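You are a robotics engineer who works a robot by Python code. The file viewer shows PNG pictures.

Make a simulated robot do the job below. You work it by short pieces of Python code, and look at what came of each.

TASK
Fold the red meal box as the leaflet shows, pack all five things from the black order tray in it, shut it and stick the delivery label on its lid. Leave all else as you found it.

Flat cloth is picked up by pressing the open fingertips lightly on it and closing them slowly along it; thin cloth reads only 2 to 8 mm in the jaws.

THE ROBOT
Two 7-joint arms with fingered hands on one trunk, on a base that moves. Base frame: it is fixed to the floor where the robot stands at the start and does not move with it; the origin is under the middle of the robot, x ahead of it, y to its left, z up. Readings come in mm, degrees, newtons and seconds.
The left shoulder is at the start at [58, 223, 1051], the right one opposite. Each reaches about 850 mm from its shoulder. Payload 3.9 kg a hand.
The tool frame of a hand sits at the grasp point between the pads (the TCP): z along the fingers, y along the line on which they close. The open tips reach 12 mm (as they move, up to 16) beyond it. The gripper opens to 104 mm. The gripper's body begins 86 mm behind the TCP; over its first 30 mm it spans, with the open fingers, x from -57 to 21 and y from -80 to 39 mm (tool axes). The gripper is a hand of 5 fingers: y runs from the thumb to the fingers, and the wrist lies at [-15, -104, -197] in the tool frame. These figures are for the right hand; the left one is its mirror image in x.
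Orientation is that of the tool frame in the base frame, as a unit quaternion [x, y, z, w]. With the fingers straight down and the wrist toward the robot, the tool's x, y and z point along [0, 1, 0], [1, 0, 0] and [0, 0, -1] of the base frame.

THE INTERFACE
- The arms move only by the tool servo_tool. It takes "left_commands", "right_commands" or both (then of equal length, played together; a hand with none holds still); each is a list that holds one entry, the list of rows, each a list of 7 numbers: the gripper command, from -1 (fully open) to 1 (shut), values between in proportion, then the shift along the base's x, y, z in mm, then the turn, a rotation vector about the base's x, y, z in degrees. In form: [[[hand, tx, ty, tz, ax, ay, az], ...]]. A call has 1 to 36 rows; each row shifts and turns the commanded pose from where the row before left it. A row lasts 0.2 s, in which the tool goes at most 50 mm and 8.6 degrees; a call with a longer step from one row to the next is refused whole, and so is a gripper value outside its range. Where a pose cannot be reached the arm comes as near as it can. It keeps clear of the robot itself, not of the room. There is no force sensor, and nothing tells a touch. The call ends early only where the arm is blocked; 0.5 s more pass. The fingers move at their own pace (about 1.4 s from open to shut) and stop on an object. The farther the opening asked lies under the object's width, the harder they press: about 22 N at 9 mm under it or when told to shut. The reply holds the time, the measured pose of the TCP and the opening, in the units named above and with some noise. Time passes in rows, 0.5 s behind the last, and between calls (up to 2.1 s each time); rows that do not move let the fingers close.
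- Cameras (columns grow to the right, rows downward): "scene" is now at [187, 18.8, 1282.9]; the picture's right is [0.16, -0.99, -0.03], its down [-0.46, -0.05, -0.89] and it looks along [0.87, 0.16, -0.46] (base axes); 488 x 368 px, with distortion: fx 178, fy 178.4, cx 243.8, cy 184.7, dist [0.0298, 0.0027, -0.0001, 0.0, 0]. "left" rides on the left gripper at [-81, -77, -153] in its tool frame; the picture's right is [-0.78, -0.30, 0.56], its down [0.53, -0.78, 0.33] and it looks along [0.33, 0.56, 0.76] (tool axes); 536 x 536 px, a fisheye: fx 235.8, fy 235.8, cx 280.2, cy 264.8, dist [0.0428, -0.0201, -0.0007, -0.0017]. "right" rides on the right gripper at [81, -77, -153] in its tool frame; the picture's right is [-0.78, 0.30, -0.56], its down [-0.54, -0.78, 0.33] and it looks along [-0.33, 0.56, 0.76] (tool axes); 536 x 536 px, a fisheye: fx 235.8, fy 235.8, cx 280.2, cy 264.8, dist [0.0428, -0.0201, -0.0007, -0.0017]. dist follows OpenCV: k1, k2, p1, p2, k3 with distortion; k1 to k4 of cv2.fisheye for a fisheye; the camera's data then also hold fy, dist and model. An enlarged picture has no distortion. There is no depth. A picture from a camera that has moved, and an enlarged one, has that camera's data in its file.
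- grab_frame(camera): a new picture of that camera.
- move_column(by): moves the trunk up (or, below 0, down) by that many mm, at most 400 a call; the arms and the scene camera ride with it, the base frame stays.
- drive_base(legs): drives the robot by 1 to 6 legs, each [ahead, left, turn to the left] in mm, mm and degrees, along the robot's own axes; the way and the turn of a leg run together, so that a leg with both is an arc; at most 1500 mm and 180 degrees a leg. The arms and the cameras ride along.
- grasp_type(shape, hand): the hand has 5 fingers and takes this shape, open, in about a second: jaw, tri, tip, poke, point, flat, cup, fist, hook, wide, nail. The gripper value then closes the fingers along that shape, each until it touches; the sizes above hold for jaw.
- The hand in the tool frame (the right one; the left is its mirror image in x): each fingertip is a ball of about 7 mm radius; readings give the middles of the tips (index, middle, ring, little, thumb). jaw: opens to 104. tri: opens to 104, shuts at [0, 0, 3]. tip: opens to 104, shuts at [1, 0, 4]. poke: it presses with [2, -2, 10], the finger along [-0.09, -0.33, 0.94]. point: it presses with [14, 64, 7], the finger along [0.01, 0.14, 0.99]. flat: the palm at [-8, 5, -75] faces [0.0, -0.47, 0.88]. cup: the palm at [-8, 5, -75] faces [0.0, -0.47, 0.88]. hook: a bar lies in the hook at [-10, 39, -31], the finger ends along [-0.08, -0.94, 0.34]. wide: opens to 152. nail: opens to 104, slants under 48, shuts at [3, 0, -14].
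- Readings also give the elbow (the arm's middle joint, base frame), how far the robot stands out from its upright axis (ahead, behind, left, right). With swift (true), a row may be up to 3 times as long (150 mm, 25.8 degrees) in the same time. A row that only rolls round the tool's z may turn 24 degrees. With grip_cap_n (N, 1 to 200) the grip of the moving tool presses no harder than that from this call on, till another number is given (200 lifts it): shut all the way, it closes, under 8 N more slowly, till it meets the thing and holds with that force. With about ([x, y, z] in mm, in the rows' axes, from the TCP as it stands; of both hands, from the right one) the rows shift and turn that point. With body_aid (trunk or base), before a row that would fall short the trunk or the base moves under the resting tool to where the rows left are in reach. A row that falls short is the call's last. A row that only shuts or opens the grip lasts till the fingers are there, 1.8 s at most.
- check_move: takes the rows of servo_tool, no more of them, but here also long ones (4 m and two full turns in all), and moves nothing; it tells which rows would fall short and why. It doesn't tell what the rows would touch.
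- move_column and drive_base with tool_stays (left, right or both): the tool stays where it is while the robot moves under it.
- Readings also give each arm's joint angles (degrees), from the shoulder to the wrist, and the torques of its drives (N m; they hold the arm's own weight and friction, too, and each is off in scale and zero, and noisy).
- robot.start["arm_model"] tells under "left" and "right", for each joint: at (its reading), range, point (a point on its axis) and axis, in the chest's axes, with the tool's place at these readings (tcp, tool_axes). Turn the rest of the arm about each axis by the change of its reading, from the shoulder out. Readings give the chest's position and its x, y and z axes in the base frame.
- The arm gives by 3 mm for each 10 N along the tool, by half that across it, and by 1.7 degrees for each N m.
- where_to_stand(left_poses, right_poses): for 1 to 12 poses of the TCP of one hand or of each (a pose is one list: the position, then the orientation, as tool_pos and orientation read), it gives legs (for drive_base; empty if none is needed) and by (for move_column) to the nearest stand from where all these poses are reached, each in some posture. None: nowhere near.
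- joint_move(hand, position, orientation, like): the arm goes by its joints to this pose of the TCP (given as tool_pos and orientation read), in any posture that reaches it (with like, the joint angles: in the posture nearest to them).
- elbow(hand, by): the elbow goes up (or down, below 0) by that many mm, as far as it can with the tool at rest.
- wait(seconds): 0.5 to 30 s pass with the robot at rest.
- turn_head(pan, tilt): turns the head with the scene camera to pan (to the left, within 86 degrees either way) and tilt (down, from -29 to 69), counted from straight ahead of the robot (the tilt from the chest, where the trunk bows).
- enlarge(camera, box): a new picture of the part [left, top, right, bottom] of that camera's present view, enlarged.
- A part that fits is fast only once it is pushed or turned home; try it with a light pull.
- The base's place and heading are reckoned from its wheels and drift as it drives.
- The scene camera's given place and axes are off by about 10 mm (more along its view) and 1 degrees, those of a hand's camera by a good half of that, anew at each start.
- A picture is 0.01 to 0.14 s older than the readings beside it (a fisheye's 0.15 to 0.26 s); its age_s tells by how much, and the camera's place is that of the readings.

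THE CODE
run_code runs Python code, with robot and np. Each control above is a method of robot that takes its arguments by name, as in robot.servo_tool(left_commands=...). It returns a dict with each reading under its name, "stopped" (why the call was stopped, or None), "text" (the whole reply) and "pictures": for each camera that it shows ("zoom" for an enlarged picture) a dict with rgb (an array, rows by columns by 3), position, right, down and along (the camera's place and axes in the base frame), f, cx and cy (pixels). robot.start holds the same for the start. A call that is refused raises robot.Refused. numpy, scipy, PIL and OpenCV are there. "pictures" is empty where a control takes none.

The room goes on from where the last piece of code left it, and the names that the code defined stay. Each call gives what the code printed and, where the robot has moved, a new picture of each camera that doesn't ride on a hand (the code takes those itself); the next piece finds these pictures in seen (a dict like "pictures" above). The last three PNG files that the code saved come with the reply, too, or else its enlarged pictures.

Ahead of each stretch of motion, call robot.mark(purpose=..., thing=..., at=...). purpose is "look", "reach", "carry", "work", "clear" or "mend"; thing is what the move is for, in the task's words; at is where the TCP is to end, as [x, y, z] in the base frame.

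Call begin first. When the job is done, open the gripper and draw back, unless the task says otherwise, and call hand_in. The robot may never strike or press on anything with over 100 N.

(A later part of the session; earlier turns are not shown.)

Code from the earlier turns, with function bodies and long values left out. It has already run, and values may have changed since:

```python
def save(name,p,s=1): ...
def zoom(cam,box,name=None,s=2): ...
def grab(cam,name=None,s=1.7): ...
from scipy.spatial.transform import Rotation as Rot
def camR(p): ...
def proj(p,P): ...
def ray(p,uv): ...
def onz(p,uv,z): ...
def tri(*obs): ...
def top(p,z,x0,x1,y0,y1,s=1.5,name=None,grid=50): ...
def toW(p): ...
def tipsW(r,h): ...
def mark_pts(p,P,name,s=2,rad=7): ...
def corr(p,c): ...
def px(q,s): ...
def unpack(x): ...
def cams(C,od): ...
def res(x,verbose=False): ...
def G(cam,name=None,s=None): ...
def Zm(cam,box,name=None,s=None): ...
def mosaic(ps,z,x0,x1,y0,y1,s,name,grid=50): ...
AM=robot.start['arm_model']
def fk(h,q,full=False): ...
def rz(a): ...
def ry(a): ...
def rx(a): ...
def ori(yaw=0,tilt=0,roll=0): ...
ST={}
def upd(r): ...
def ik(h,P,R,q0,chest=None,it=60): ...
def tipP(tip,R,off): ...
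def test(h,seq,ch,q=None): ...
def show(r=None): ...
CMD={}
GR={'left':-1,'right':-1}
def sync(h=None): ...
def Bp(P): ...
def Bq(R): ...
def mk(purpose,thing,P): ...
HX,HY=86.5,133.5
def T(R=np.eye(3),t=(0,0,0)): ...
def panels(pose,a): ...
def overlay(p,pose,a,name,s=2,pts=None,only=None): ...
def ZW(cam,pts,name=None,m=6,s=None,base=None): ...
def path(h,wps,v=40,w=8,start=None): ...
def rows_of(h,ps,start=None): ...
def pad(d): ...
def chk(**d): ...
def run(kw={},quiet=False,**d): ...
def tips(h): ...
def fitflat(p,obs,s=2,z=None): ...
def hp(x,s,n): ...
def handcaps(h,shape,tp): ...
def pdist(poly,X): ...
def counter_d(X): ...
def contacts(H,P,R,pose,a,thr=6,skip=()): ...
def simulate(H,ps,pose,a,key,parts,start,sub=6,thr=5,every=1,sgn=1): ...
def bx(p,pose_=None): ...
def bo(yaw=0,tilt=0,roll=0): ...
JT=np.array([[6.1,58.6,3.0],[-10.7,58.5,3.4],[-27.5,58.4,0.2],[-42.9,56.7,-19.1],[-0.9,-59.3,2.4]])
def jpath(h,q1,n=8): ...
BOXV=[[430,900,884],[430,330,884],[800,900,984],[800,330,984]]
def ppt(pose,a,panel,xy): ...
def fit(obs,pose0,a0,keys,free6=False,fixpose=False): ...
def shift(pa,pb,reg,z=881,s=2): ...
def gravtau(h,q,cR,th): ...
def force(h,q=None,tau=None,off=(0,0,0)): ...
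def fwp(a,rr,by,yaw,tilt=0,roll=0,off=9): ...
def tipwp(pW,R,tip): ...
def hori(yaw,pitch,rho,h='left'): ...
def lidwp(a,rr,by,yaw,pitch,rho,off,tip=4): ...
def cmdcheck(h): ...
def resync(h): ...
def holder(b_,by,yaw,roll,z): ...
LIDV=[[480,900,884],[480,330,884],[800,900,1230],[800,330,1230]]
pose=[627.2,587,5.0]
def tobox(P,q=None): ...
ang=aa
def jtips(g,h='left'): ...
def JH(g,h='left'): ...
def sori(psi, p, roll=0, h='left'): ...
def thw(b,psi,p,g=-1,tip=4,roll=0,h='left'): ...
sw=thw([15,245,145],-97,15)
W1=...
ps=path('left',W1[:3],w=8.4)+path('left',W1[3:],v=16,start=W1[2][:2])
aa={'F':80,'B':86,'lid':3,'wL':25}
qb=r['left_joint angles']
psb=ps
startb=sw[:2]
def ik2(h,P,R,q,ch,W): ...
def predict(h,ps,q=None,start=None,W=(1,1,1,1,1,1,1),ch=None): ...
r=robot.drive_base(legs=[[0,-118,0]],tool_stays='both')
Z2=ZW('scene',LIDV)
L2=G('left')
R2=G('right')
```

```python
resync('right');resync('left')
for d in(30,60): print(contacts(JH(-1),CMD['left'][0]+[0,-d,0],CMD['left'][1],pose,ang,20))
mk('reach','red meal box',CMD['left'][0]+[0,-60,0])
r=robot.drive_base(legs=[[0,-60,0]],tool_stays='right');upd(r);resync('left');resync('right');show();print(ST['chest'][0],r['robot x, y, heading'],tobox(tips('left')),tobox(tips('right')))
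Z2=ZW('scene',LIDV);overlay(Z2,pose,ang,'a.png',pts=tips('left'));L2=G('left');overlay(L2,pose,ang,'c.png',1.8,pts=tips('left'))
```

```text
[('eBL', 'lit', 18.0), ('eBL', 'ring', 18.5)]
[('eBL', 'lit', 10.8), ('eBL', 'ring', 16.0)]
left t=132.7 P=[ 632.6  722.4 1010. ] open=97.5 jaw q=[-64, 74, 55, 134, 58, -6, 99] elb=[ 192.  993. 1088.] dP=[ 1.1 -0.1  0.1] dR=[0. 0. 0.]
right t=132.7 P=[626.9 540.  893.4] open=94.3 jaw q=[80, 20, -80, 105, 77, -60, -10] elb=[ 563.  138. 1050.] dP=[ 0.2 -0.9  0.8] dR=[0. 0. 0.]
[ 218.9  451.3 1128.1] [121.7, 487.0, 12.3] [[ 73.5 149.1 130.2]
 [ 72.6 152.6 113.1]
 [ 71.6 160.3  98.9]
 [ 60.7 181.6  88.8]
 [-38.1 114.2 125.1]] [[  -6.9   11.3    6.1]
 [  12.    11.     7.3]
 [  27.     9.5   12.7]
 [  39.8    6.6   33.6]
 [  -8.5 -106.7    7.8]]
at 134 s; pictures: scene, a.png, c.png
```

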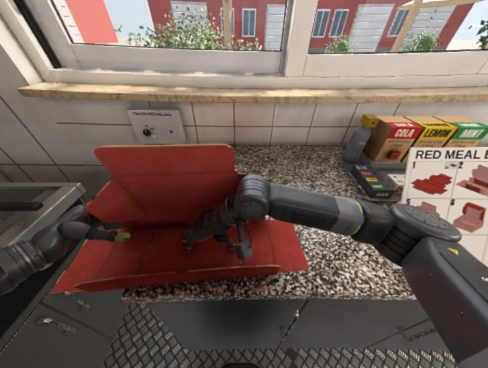

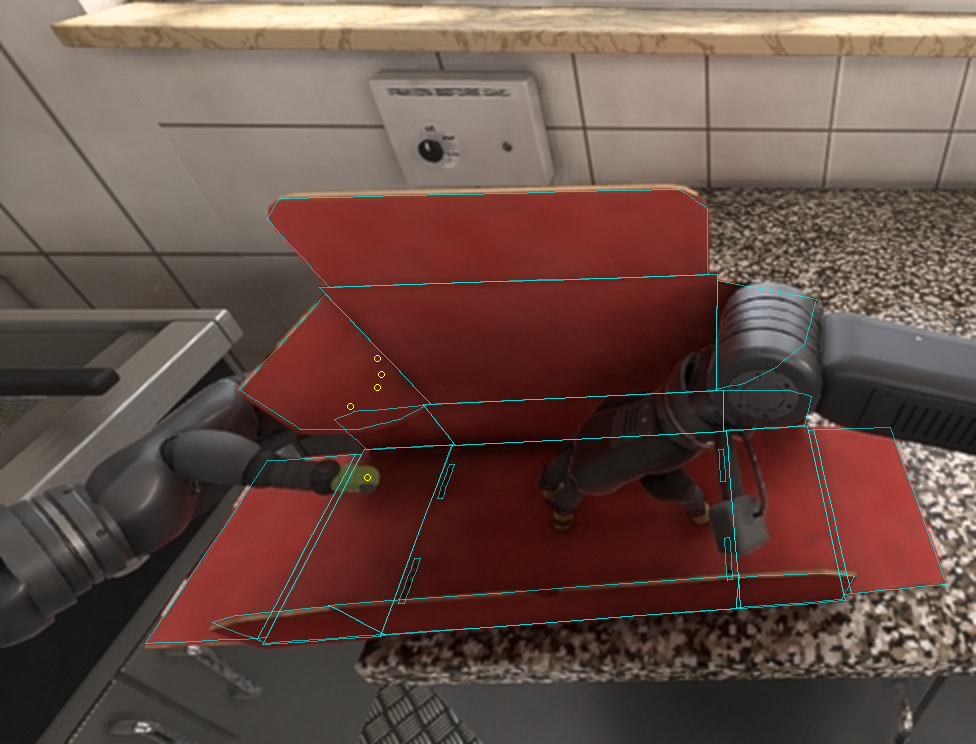

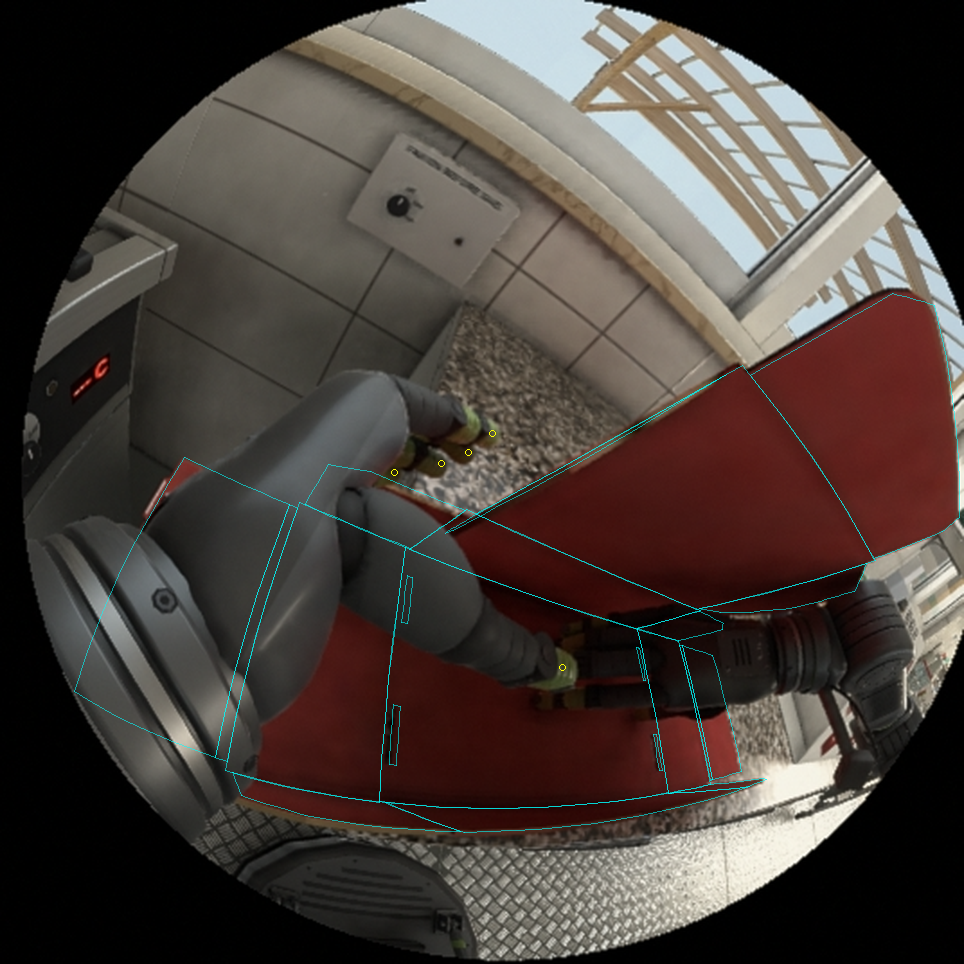

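```python
W1=[thw([-14,136,128],-72,15),thw([8,145,128],-72,15),thw([38,152,132],-76,15),thw([64,160,135],-82,15)]
ps=path('left',W1[:2],v=25)+path('left',W1[2:],v=16,start=W1[1][:2])
psR=path('right',[(CMD['right'][0]+[0,0,-5],None,None,2)])
for q,e,pts in predict('left',ps): print(np.round(q),round(e,1),np.round(pts[3]))
mk('work','red meal box',W1[-1][0])
if chk(left=ps): r=run(left=ps,right=psR);print(force('left'),force('right'),r['left_fingertips'])
Z2=ZW('scene',LIDV);aa={'F':80,'B':86,'lid':3,'wL':25};overlay(Z2,pose,aa,'a.png',pts=tips('left'));L2=G('left');overlay(L2,pose,aa,'c.png',1.8,pts=tips('left'));R2=G('right');overlay(R2,pose,aa,'b.png',1.8)
```

```text
[-66.  76.  57. 130.  84.  -5.  74.] 0.1 [ 197.  995. 1093.]
[-57.  76.  51. 127. 107.  -8.  50.] 0.0 [ 202.  995. 1082.]
[-48.  78.  43. 122. 116.  -9.  42.] 0.0 [ 220.  997. 1079.]
[-35.  80.  31. 118. 127. -12.  31.] 0.0 [ 237.  998. 1076.]
[-20.  82.  17. 113. 137. -15.  22.] 0.0 [ 255.  999. 1079.]
[  3.  81.  -4. 108. 142. -20.  17.] 0.1 [ 273.  997. 1073.]
[ 17.  77. -14. 102. 137. -28.  19.] 0.0 [ 291.  992. 1053.]
every row is in reach
left fingertips at the last pose, as now bent (base frame): [[610.0, 925.0, 1025.0], [609.0, 930.0, 1008.0], [607.0, 937.0, 994.0], [594.0, 957.0, 983.0], [503.0, 879.0, 1020.0]]
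left t=137.1 P=[ 734.6  766.3 1019.8] open=97.5 jaw q=[17, 76, -13, 102, 135, -28, 20] elb=[ 295.  991. 1048.] dP=[ 0.6 -0.9 -0.2] dR=[-0.2 -0.2  0.1]
right t=137.1 P=[626.8 541.2 892.2] open=91.8 jaw q=[79, 20, -80, 104, 77, -60, -11] elb=[ 563.  136. 1050.] dP=[0.1 0.2 4.6] dR=[ 0.4 -0.2  0.3]
(array([-2.4,  2.7, -2.3]), array([ 0.7,  0.6, -1. ,  0.1,  0. ,  0.2, -0.1])) (array([  3.8,   1.8, -11.9]), array([ 0.9, -0.3, -0.8, -0.5,  0.9, -0. ,  0.1])) [[-6.1, 58.0, 2.7], [11.3, 58.5, 3.7], [27.0, 60.1, 0.1], [43.0, 56.7, -20.1], [0.3, -59.6, 1.8]]
at 139 s; pictures: scene, a.png, c.png, b.png
```

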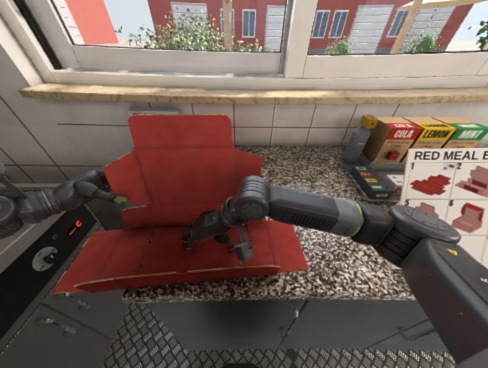

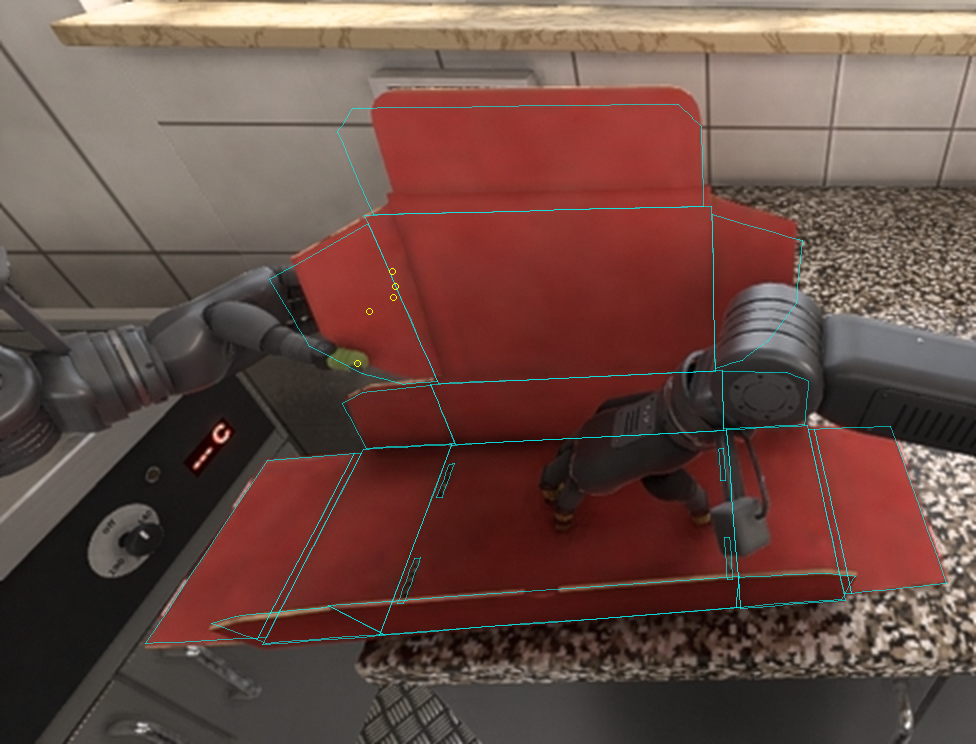

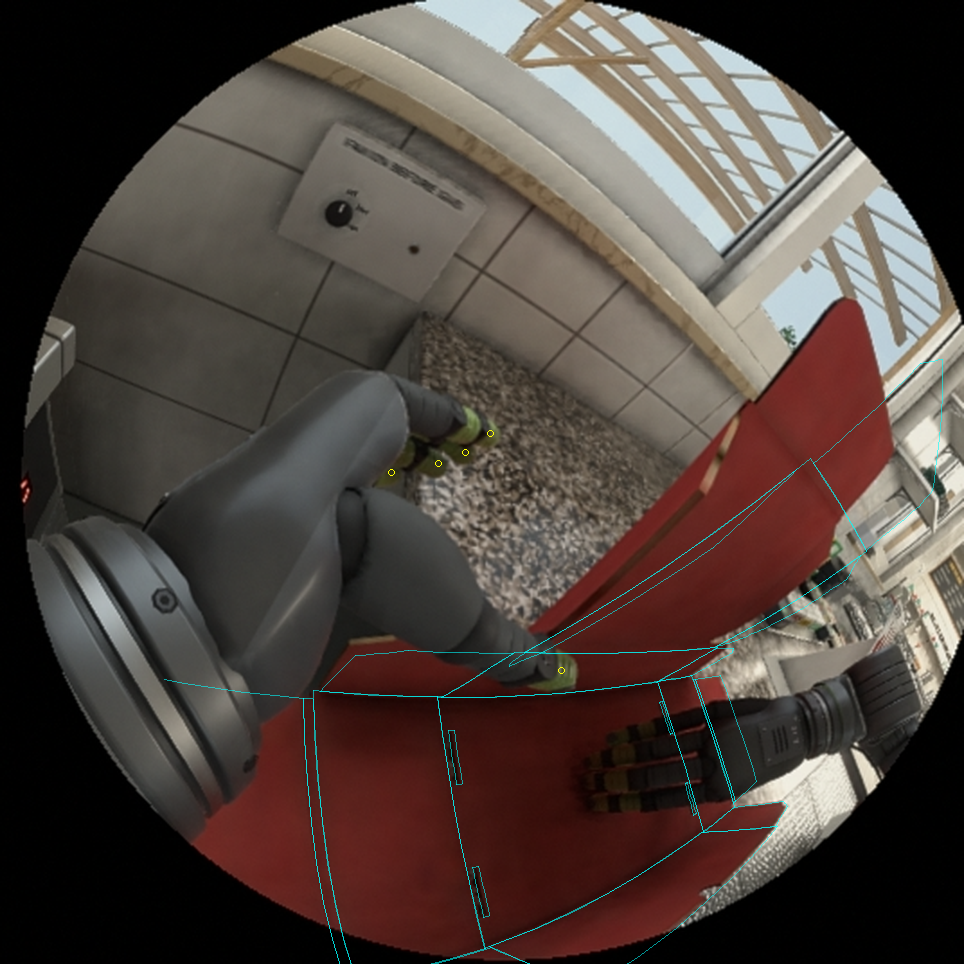

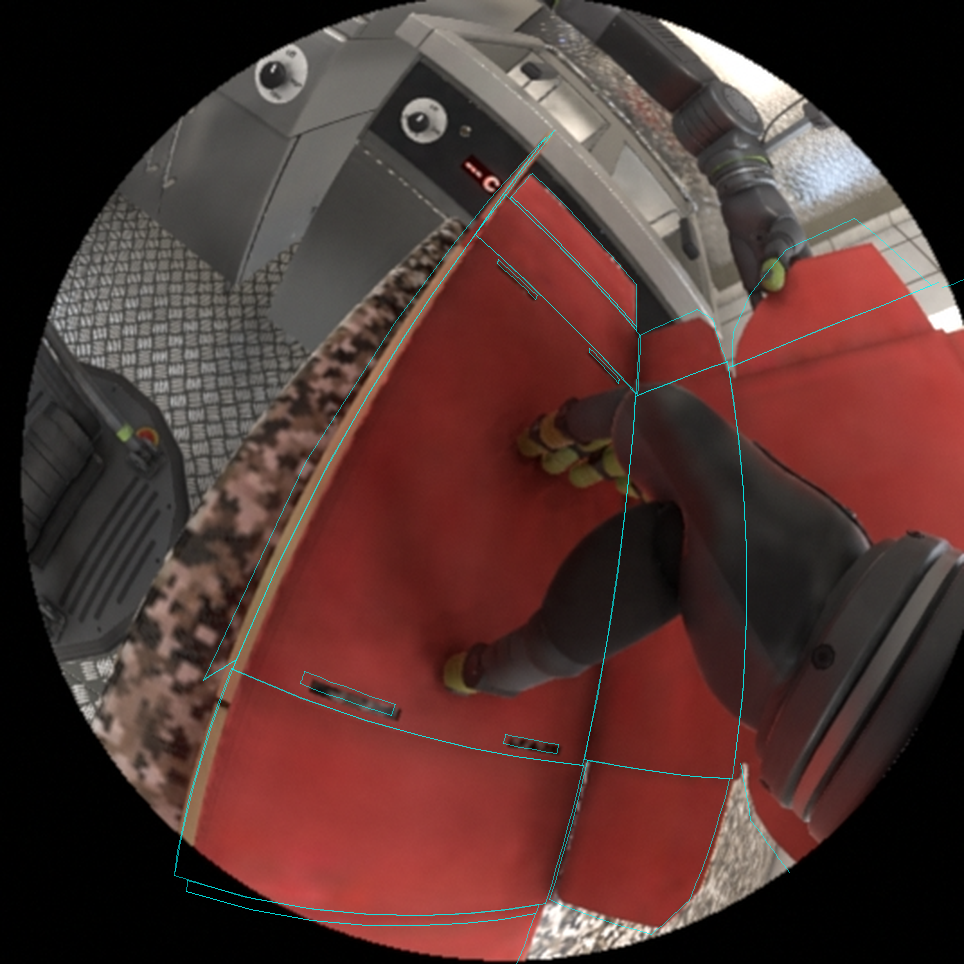

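```python
obs=[(Z2,2,(294,260),'wL',(137,70)),(Z2,2,(795,220),'wR',(137,-70)),(Z2,2,(386,194),'lid',(169,123)),(Z2,2,(712,187),'lid',(169,-123)),(L2,1.8,(705,492),'wL',(137,70)),(L2,1.8,(752,402),'lid',(169,123)),(R2,1.8,(873,243),'wL',(137,70)),(R2,1.8,(733,373),'B',(79,126)),(Z2,2,(435,379),'B',(79,126)),(Z2,2,(347,399),'eBL',(61,82)),(R2,1.8,(742,765),'B',(79,-126))]
_,aa=fit(obs,pose,{'F':80,'B':80,'lid':0,'wL':35},['B','lid','wL'],False,True)
overlay(L2,pose,aa,'c.png',1.8);print(contacts(JH(-1),*ST['left'],pose,aa,10))
```

```text
pose [627.2 587.    5. ] {'F': 80.0, 'B': 79.9, 'lid': -0.7, 'wL': 38.7} res [0.8 3.  1.2 1.6 1.9 1.5 0.7 1.  3.2 0.9 3.1]
[('wL', 'thumb', -1.0)]
at 139 s; pictures: c.png
```

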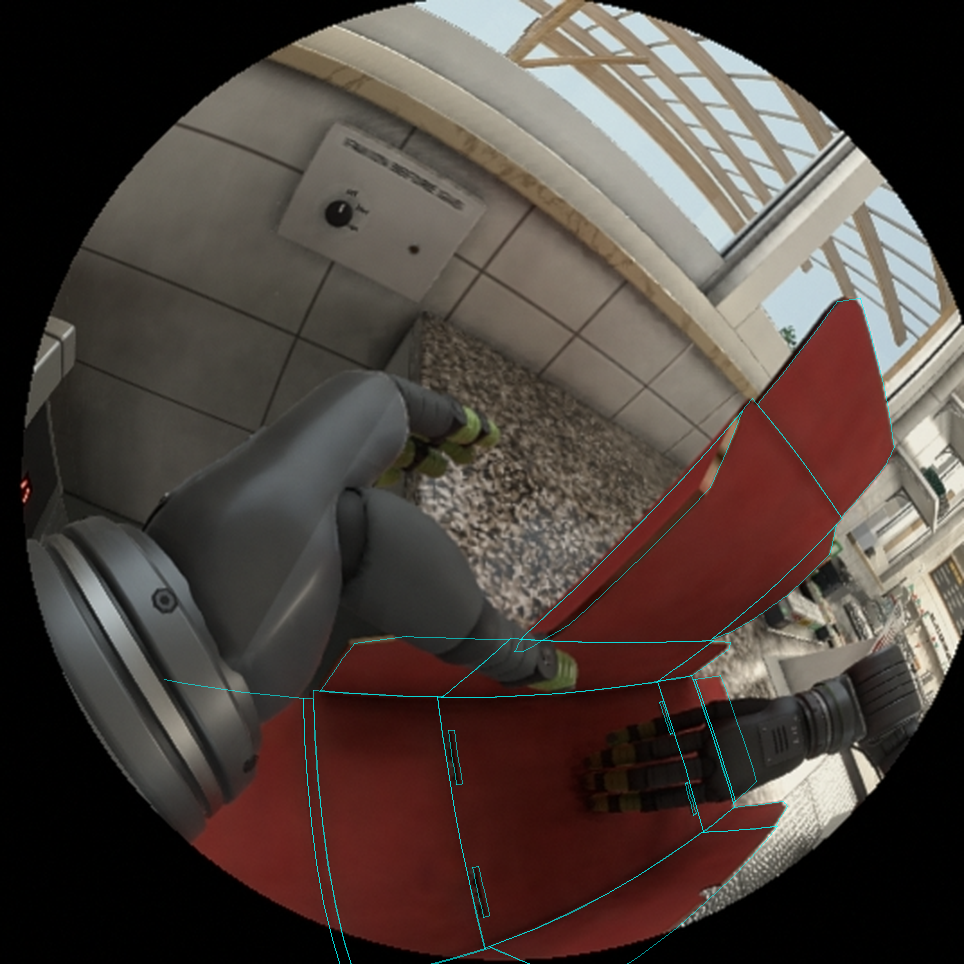

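```python
ang=aa
P,R=ST['left']
for a_,b_ in[((212,315),(352,520)),((238,324),(405,565)),((270,336),(470,628)),((322,351),(537,660)),((352,360),(560,672))]:
    X,e=tri((Z2,px(a_,2)),(L2,px(b_,1.8)));print(np.round(R.T@(X-P)),e)
Zl=ZW('scene',[P,P+R@[15,-104,-197],P+R@[0,-60,0],P+R@[0,60,0]],'a.png',m=8)
Zm('right',[360,40,480,200],'b.png');
```

```text
[-15. -28. -99.] [0.4, 0.4]
[-11. -34. -81.] [0.1, 0.1]
[-10. -46. -58.] [1.6, 1.6]
[ -6. -55. -23.] [1.1, 1.1]
[ -2. -60.  -2.] [1.0, 1.0]
at 142 s; pictures: a.png, b.png
```

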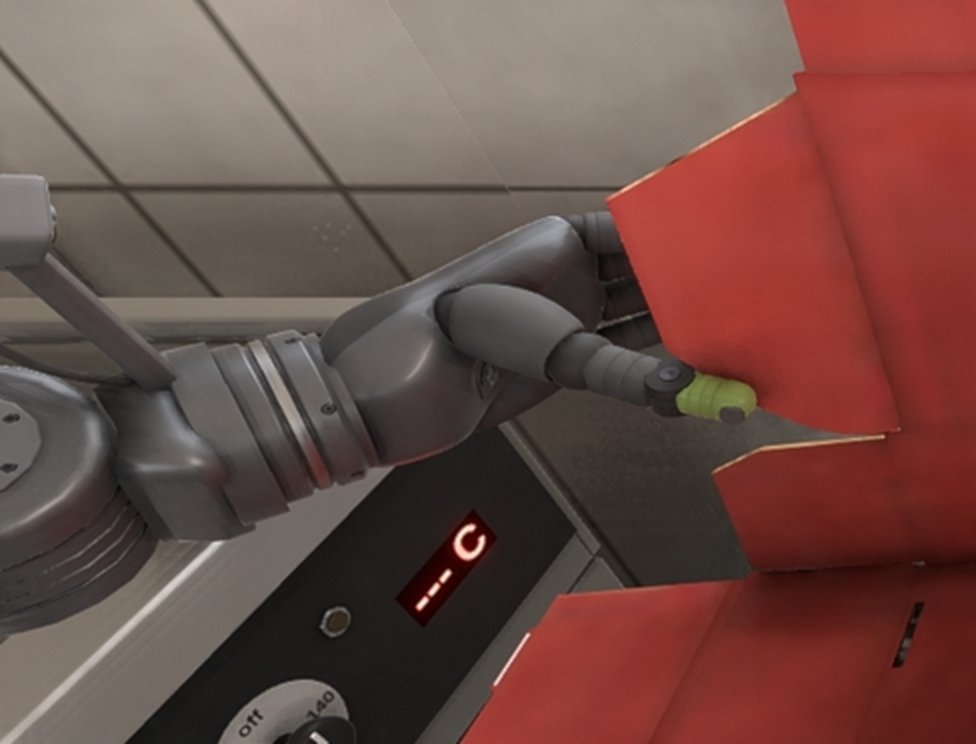

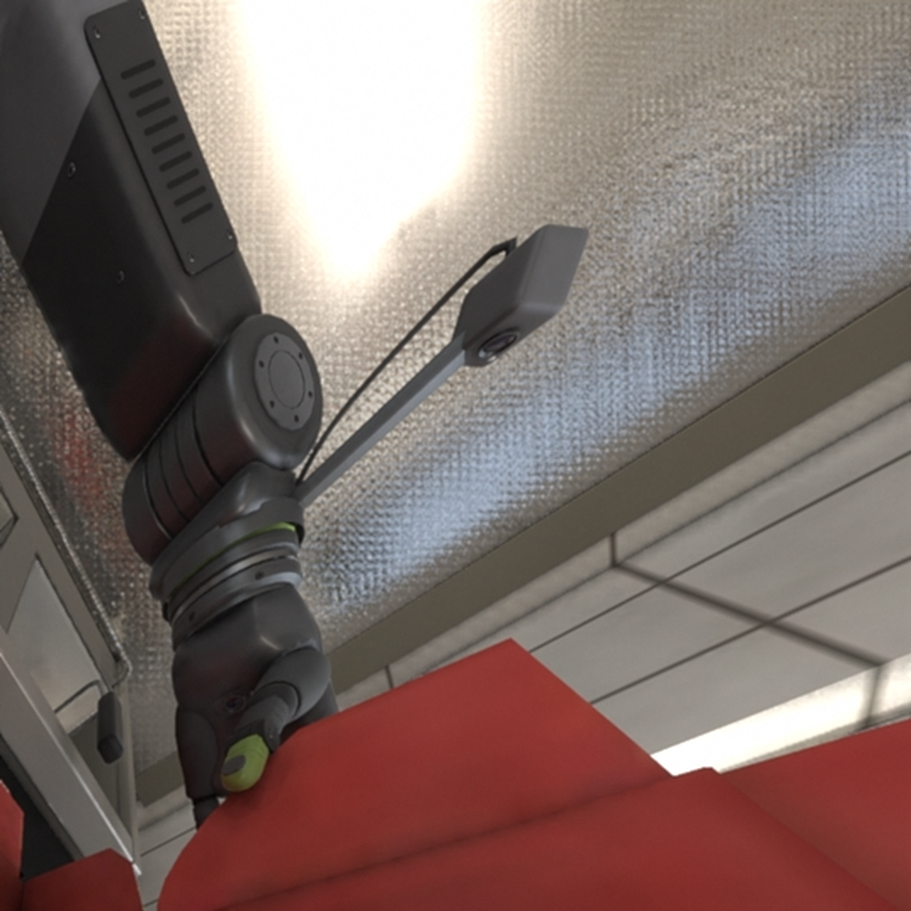

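```python
import inspect
_old=handcaps
def handcaps(h,shape,tp):
    pts,rad,names=_old(h,shape,tp)
    if shape!='flat':
        sg=1 if h=='left' else -1;m=names!='thumb';t=np.linspace(0,1,26)[:,None];tip=np.array(tp[4],float);b=np.array([-12*sg,-30,-95.])
        pts=np.vstack([pts[m],tip+(b-tip)*t]);rad=np.r_[rad[m],8+6*t[:,0]];names=np.r_[names[m],['thumb']*26]
    return pts,rad,names
HRj=handcaps('right','jaw',JT)
def sim2(h,ps,a,keys,wt,parts,start,g0,thr=5,sub=5,skip=()):
    a=dict(a);P0,R0_=start
    for j,(P,R,g) in enumerate(ps):
        rv=Rot.from_matrix(R@R0_.T).as_rotvec()
        for t in np.arange(1,sub+1)/sub:
            H=JH(g0+(g-g0)*t,h);X=P0+(P-P0)*t+H[0]@(Rot.from_rotvec(rv*t).as_matrix()@R0_).T
            def pen(a):
                pl=panels(pose,a);return sum((np.minimum(pdist(pl[n],X)-H[1]-1,0)**2).sum() for n in parts)
            for k in range(25):
                c=pen(a)
                if c<0.05:break
                gr=np.array([(pen({**a,q:a.get(q,0)+.1})-pen({**a,q:a.get(q,0)-.1}))/.2 for q in keys]);d=-gr*np.array(wt)
                st=d*min(1.5/np.abs(d).max(),1.5*c/abs(gr@d)) if np.abs(d).max()>0 else d
                for q,s_ in zip(keys,st): a[q]=a.get(q,0)+s_
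        P0,R0_,g0=P,R,g
        print(j,np.round(tobox(P)),round(g,2),{q:round(a.get(q,0)) for q in keys},contacts(H,P,R,pose,a,thr,skip))
    return a
def rowsg(h,wps,**k):
    out=[];st=CMD[h];g0=GR[h]
    for wp in wps:
        seg=path(h,[wp],start=st,**k);n=len(seg);g1=wp[2] if len(wp)>2 and wp[2] is not None else g0
        out+=[(P,R,g0+(g1-g0)*(i+1)/n) for i,(P,R,g) in enumerate(seg)];st=seg[-1][:2];g0=g1
    return out
W2=[thw([72,148,148],-90,10,-0.1)+(3,),thw([80,140,154],-98,6,0.6)+(3,),thw([82,139,155],-108,5,0.85)+(2,),thw([83,139,155],-122,5,0.85)+(2,)]
ps=rowsg('left',W2)
sim2('left',ps,ang,['B','wL'],[1,1],['wL','lid'],CMD['left'],-1);chk(left=ps)
for q,e,pts in predict('left',ps)[::3]: print(np.round(q),round(e,1),np.round(pts[3]),np.round(pts[5]))
```

```text
0 [117. 164. 140.] -0.7 {'B': 78, 'wL': 38} [('wL', 'thumb', -0.1)]
1 [113. 157. 144.] -0.4 {'B': 77, 'wL': 38} [('wL', 'thumb', -0.1)]
2 [108. 150. 148.] -0.1 {'B': 76, 'wL': 38} [('wL', 'thumb', -0.2)]
3 [105. 147. 150.] 0.13 {'B': 75, 'wL': 37} [('wL', 'thumb', -0.2)]
4 [102. 144. 152.] 0.37 {'B': 77, 'wL': 28} [('wL', 'idx', -0.2), ('wL', 'thumb', -0.0), ('wL', 'mid', 4.5)]
5 [ 98. 140. 154.] 0.6 {'B': 82, 'wL': 14} [('wL', 'thumb', -0.1), ('wL', 'idx', -0.1), ('wL', 'mid', 3.1), ('lid', 'idx', 3.8)]
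6 [ 96. 139. 155.] 0.72 {'B': 85, 'wL': 4} [('wL', 'idx', -0.1), ('wL', 'thumb', 0.1), ('wL', 'mid', 2.1), ('lid', 'idx', 3.3)]
7 [ 94. 138. 155.] 0.85 {'B': 88, 'wL': -5} [('wL', 'thumb', -0.2), ('wL', 'idx', 0.1), ('wL', 'mid', 1.4), ('lid', 'idx', 3.6), ('wL', 'ring', 4.3)]
8 [ 94. 137. 155.] 0.85 {'B': 88, 'wL': -13} [('wL', 'thumb', -0.2), ('wL', 'idx', 0.1), ('wL', 'mid', 1.2), ('lid', 'idx', 2.7), ('wL', 'ring', 4.0), ('lid', 'mid', 4.5)]
9 [ 95. 135. 155.] 0.85 {'B': 88, 'wL': -20} [('wL', 'thumb', -0.2), ('wL', 'idx', 0.0), ('wL', 'mid', 1.0), ('lid', 'idx', 1.9), ('lid', 'mid', 3.6), ('wL', 'ring', 3.7)]
every row is in reach
left fingertips at the last pose, as now bent (base frame): [[595.0, 845.0, 1045.0], [596.0, 846.0, 1028.0], [598.0, 850.0, 1013.0], [601.0, 872.0, 999.0], [481.0, 878.0, 1040.0]]
[ 18.  74. -13. 101. 136. -32.  18.] 0.0 [ 294.  986. 1039.] [ 592.  934. 1055.]
[ 21.  68. -12.  97. 140. -42.  15.] 0.0 [ 308.  976. 1014.] [ 606.  935. 1050.]
[ 29.  62. -16.  90. 142. -56.  13.] 0.1 [336. 961. 995.] [ 635.  944. 1043.]
[ 48.  52. -25.  70. 140. -83.  10.] 0.0 [409. 927. 990.] [ 706.  954. 1042.]
at 144 s; pictures: scene
```

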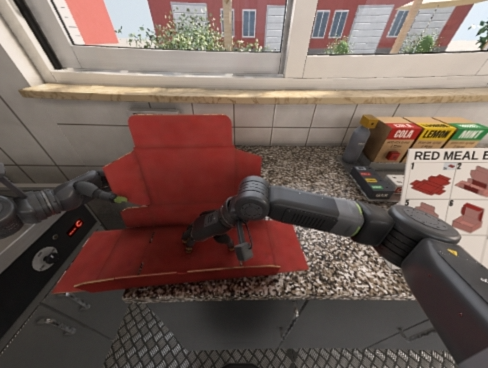

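```python
mk('work','red meal box',W2[-1][0])
ps=ps+[ps[-1]]*2
r=run(left=ps);print(force('left'),r['left_fingertips'])
L1=G('left');overlay(L1,pose,{'F':80,'B':88,'wL':-20},'a.png',1.8,pts=tips('left'))
P,R=CMD['left']
ps=rowsg('left',[(P+[-2,8,0],sori(-112,5),0.2,3),(P+[-6,30,-2],sori(-108,7),-0.3,3)])
r=run(left=ps)
Z2=ZW('scene',LIDV);aa={'F':80,'B':88,'lid':0,'wL':0};overlay(Z2,pose,aa,'b.png',pts=tips('left'));L2=G('left');overlay(L2,pose,aa,'c.png',1.8,pts=tips('left'));R2=G('right')
```

```text
left t=147.5 P=[ 710.5  730.8 1040.4] open=17.7 jaw q=[47, 52, -23, 72, 139, -82, 11] elb=[410. 928. 984.] dP=[0.8 0.8 0.6] dR=[0.1 0.  0.3]
right t=147.5 P=[628.8 540.3 891.4] open=91.7 jaw q=[80, 20, -80, 104, 77, -60, -10] elb=[ 564.  136. 1047.] dP=[ 2.1 -0.6  3.8] dR=[ 0.1 -0.2 -0.1]
(array([ 2.3, -1.8, -3.1]), array([ 0.5, -0. , -0.6, -0.5,  0.3, -0.4, -0.1])) [[-5.0, 15.5, 2.4], [11.3, 14.2, 2.3], [26.3, 15.1, 0.1], [43.7, 16.5, -11.8], [-1.4, -1.7, -2.7]]
left t=150.9 P=[ 704.9  758.9 1037.2] open=68.0 jaw q=[33, 61, -14, 83, 141, -68, 12] elb=[348. 960. 994.] dP=[ 1.3 -1.1 -0.6] dR=[-0.2  0.2 -0.1]
right t=150.9 P=[628.6 540.5 891.3] open=91.4 jaw q=[80, 20, -80, 104, 77, -60, -10] elb=[ 564.  136. 1047.] dP=[ 1.9 -0.5  3.7] dR=[ 0.1 -0.2 -0.2]
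at 153 s; pictures: scene, a.png, b.png, c.png
```

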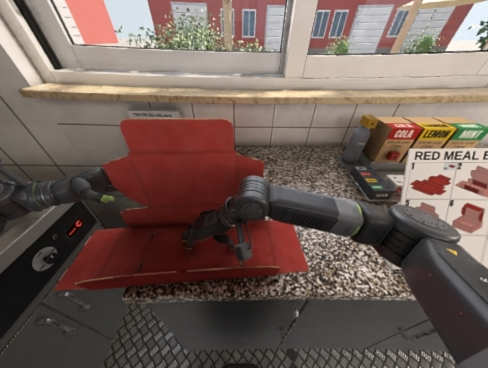

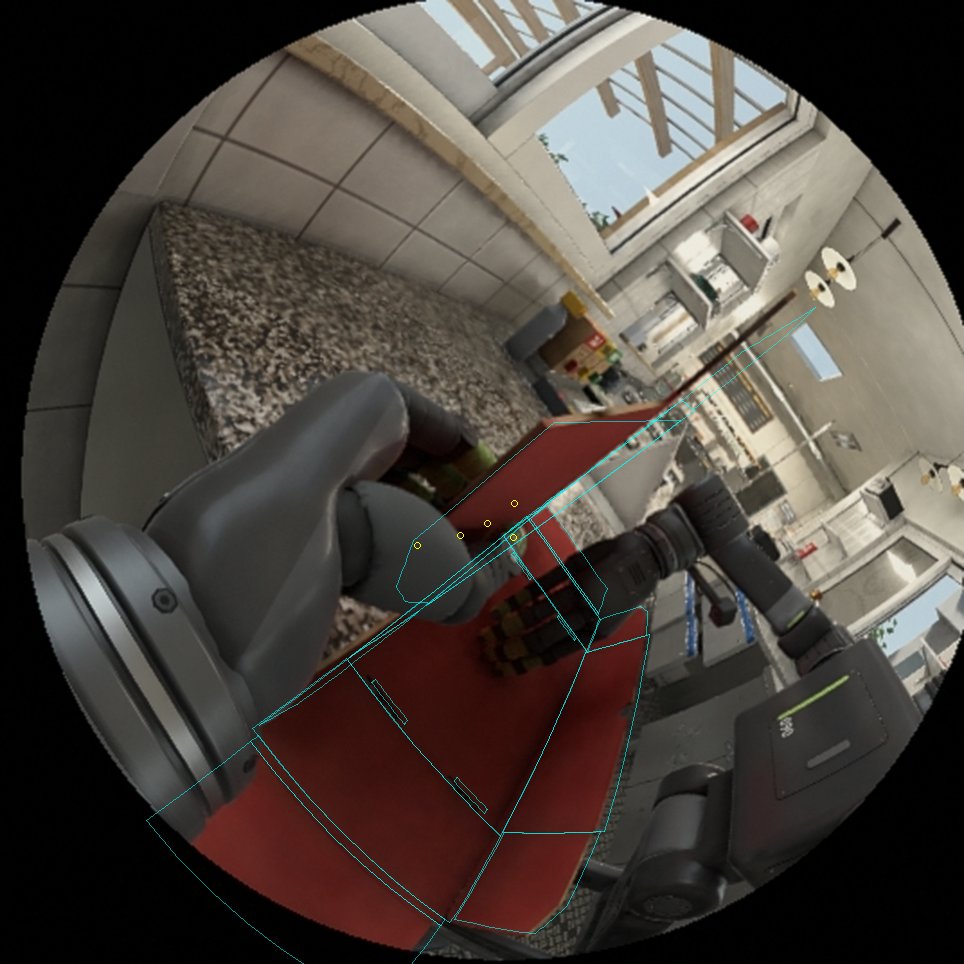

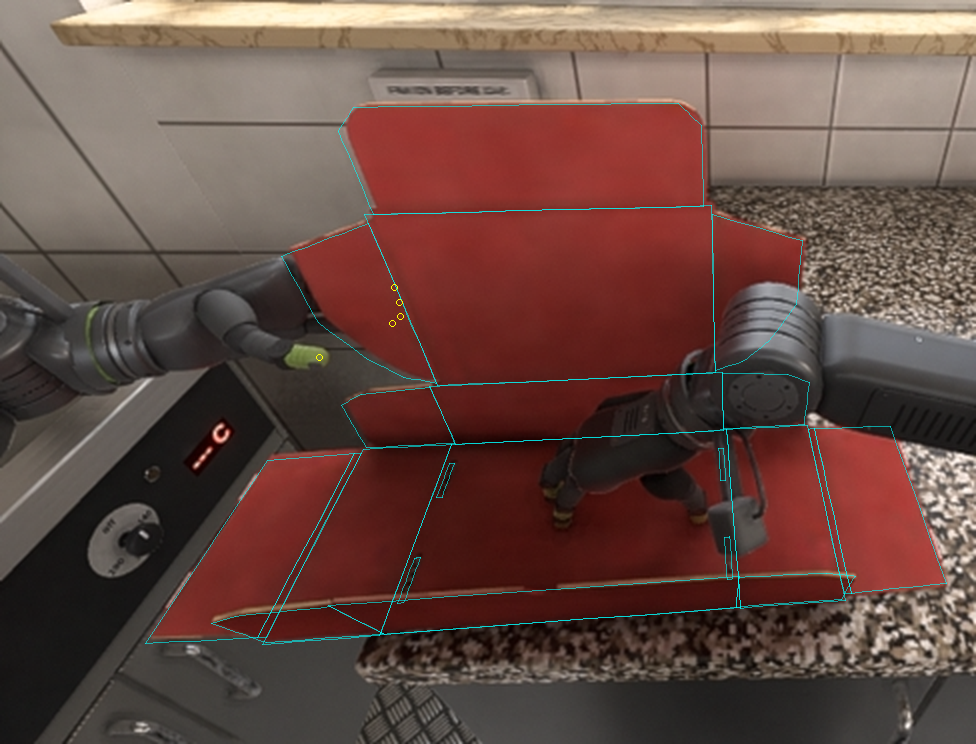

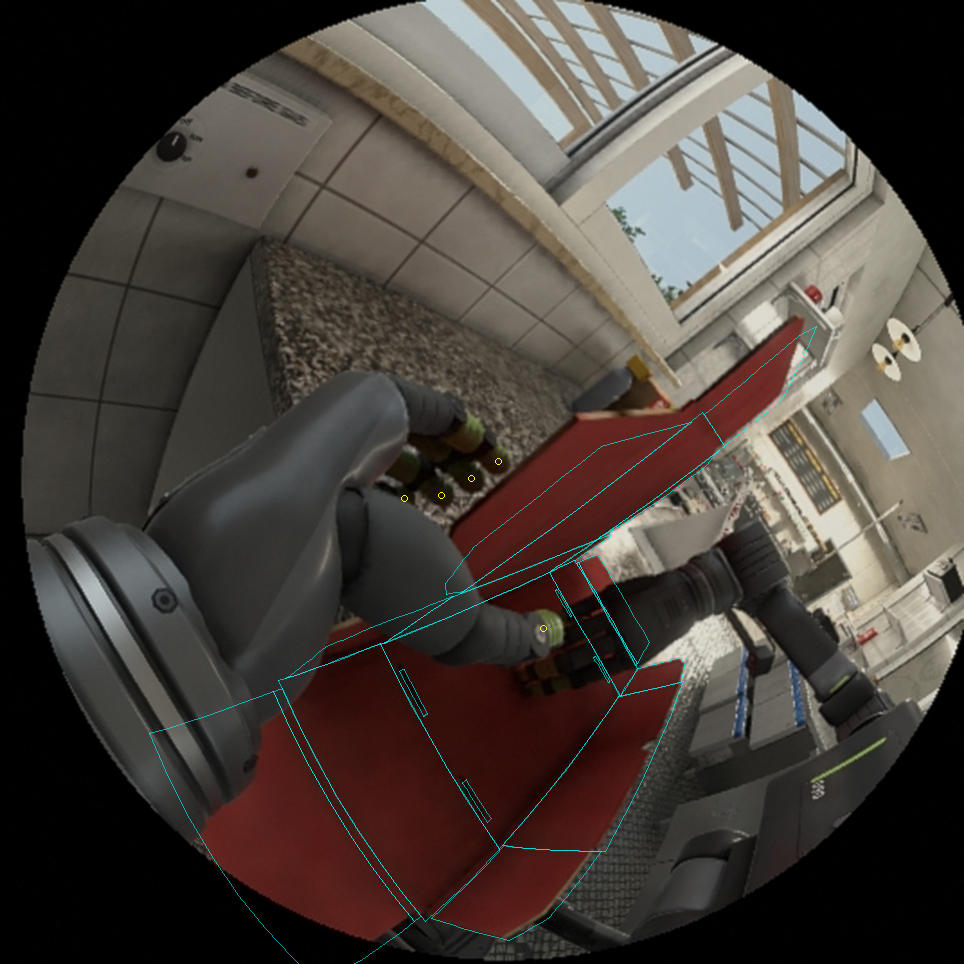

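```python
ang={'F':80,'B':86,'wL':-5,'lid':-1};pose=[628,586.5,5.0]
def ebw(phi,w,z,psi,p,g,off=8):
    c,s=np.cos(np.radians(phi)),np.sin(np.radians(phi));return thw([HX+3-w*s+off*c,130+w*c+off*s,z],psi,p,g,tip=1)
E=[ebw(-12,66,95,-110,16,-0.3,16),ebw(-8,60,42,-110,22,-0.3,14),ebw(15,60,40,-108,22,-0.3),ebw(40,60,40,-104,22,-0.3),ebw(65,60,40,-98,22,-0.3),ebw(88,60,40,-92,22,-0.3),ebw(106,60,40,-88,22,-0.3)]
ps=rowsg('left',E,v=30)
sim2('left',ps,ang,['eBL'],[1],['eBL'],CMD['left'],GR['left'],thr=8);chk(left=ps)
for q,e,pts in predict('left',ps)[::2]: print(np.round(q),round(e,1),np.round(pts[3]),np.round(pts[5]))
```

```text
0 [ 87. 179. 138.] -0.3 {'eBL': 0} []
1 [ 84. 193. 122.] -0.3 {'eBL': 0} []
2 [ 81. 206. 107.] -0.3 {'eBL': 0} []
3 [ 77. 203.  80.] -0.3 {'eBL': 0} []
4 [ 73. 201.  54.] -0.3 {'eBL': 0} []
5 [ 58. 201.  53.] -0.3 {'eBL': 4} [('eBL', 'idx', -0.1), ('eBL', 'mid', 3.9)]
6 [ 43. 202.  52.] -0.3 {'eBL': 20} [('eBL', 'idx', -0.1), ('eBL', 'mid', 5.1)]
7 [ 17. 190.  52.] -0.3 {'eBL': 46} [('eBL', 'idx', -0.1), ('eBL', 'mid', 6.2)]
8 [ -2. 168.  52.] -0.3 {'eBL': 71} [('eBL', 'idx', -0.1), ('eBL', 'mid', 6.4)]
9 [-11. 141.  52.] -0.3 {'eBL': 94} [('eBL', 'idx', -0.1), ('eBL', 'mid', 5.9)]
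10 [-11. 119.  52.] -0.3 {'eBL': 111} [('eBL', 'idx', -0.1), ('eBL', 'mid', 5.1)]
every row is in reach
left fingertips at the last pose, as now bent (base frame): [[485.0, 824.0, 940.0], [483.0, 830.0, 924.0], [480.0, 840.0, 910.0], [476.0, 857.0, 902.0], [406.0, 800.0, 935.0]]
[ 33.  62. -15.  80. 140. -71.   8.] 0.1 [346. 960. 995.] [ 644.  989. 1042.]
[ 32.  63. -15.  76. 138. -75.   2.] 0.1 [342. 963. 999.] [ 640. 1013. 1031.]
[ 27.  63. -16.  78. 134. -72.  -4.] 0.1 [331. 962. 991.] [ 631. 1002.  998.]
[ 13.  68.  -8.  86. 140. -66.  -6.] 0.0 [ 291.  977. 1007.] [594. 999. 996.]
[-26.  71.  21. 108. 141. -44.  -3.] 0.0 [ 218.  985. 1030.] [517. 947. 996.]
[-40.  72.  26. 124. 130. -21.  10.] 0.0 [ 202.  987. 1047.] [480. 879. 996.]
at 155 s; pictures: scene
```

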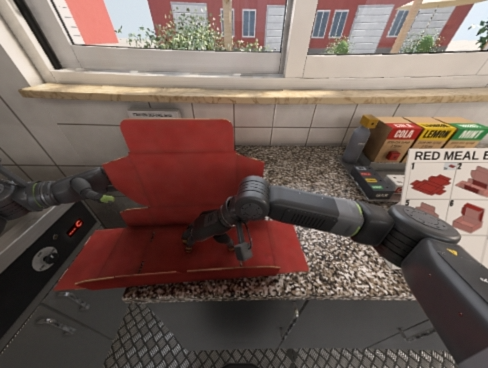

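```python
mk('work','red meal box',E[-1][0])
r=run(left=ps,right=path('right',[(CMD['right'][0]+[0,0,-1.5],)]));print(force('left'),force('right'),r['left_fingertips'])
R1=G('right');overlay(R1,pose,{**ang,'eBL':111},'a.png',1.8)
out=thw([-40,228,56],-88,22,-0.6)
ps=rowsg('left',[ebw(80,62,42,-90,22,-0.3,12),out],v=40)
print([contacts(JH(g),P,R,pose,{**ang,'eBL':80},6) for P,R,g in ps])
r=run(left=ps)
Z2=ZW('scene',BOXV);aa={**ang,'eBL':80};overlay(Z2,pose,aa,'b.png',pts=tips('left'));R2=G('right');overlay(R2,pose,aa,'c.png',1.8);L2=G('left')
```

```text
left t=158.3 P=[606.6 705.7 938. ] open=66.3 jaw q=[-36, 68, 25, 124, 122, -24, 17] elb=[ 197.  981. 1027.] dP=[0.1 1.6 1.9] dR=[-0.1 -0.   0.1]
right t=158.3 P=[627.5 539.6 892.2] open=91.1 jaw q=[80, 20, -80, 104, 77, -60, -10] elb=[ 561.  137. 1047.] dP=[ 0.8 -1.3  6.1] dR=[ 0.2 -0.4 -0.2]
(array([ 6.2, -4.8, -6.3]), array([-0.1,  0.4,  0.1, -0.1,  0.4, -0.2, -0. ])) (array([  2.6,   1.2, -16.1]), array([ 0.3, -0.1, -0.3, -0.4,  0.8,  0.1, -0.1])) [[-5.9, 39.3, 4.3], [10.8, 41.5, 3.7], [28.6, 41.2, -0.4], [42.3, 43.0, -13.2], [0.2, -41.6, 2.7]]
[[('eBL', 'idx', -2.3), ('eBL', 'mid', 4.0)], [], [], []]
left t=160.6 P=[615.7 818.8 940.2] open=83.0 jaw q=[-31, 63, 34, 106, 133, -48, 5] elb=[ 190.  969. 1002.] dP=[-0.7  0.7 -1.1] dR=[-0.1 -0.   0.1]
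right t=160.6 P=[627.5 539.3 892.2] open=91.1 jaw q=[80, 20, -79, 105, 77, -60, -10] elb=[ 566.  137. 1050.] dP=[ 0.9 -1.7  6.1] dR=[ 0.2 -0.4  0.1]
at 163 s; pictures: scene, a.png, b.png, c.png
```

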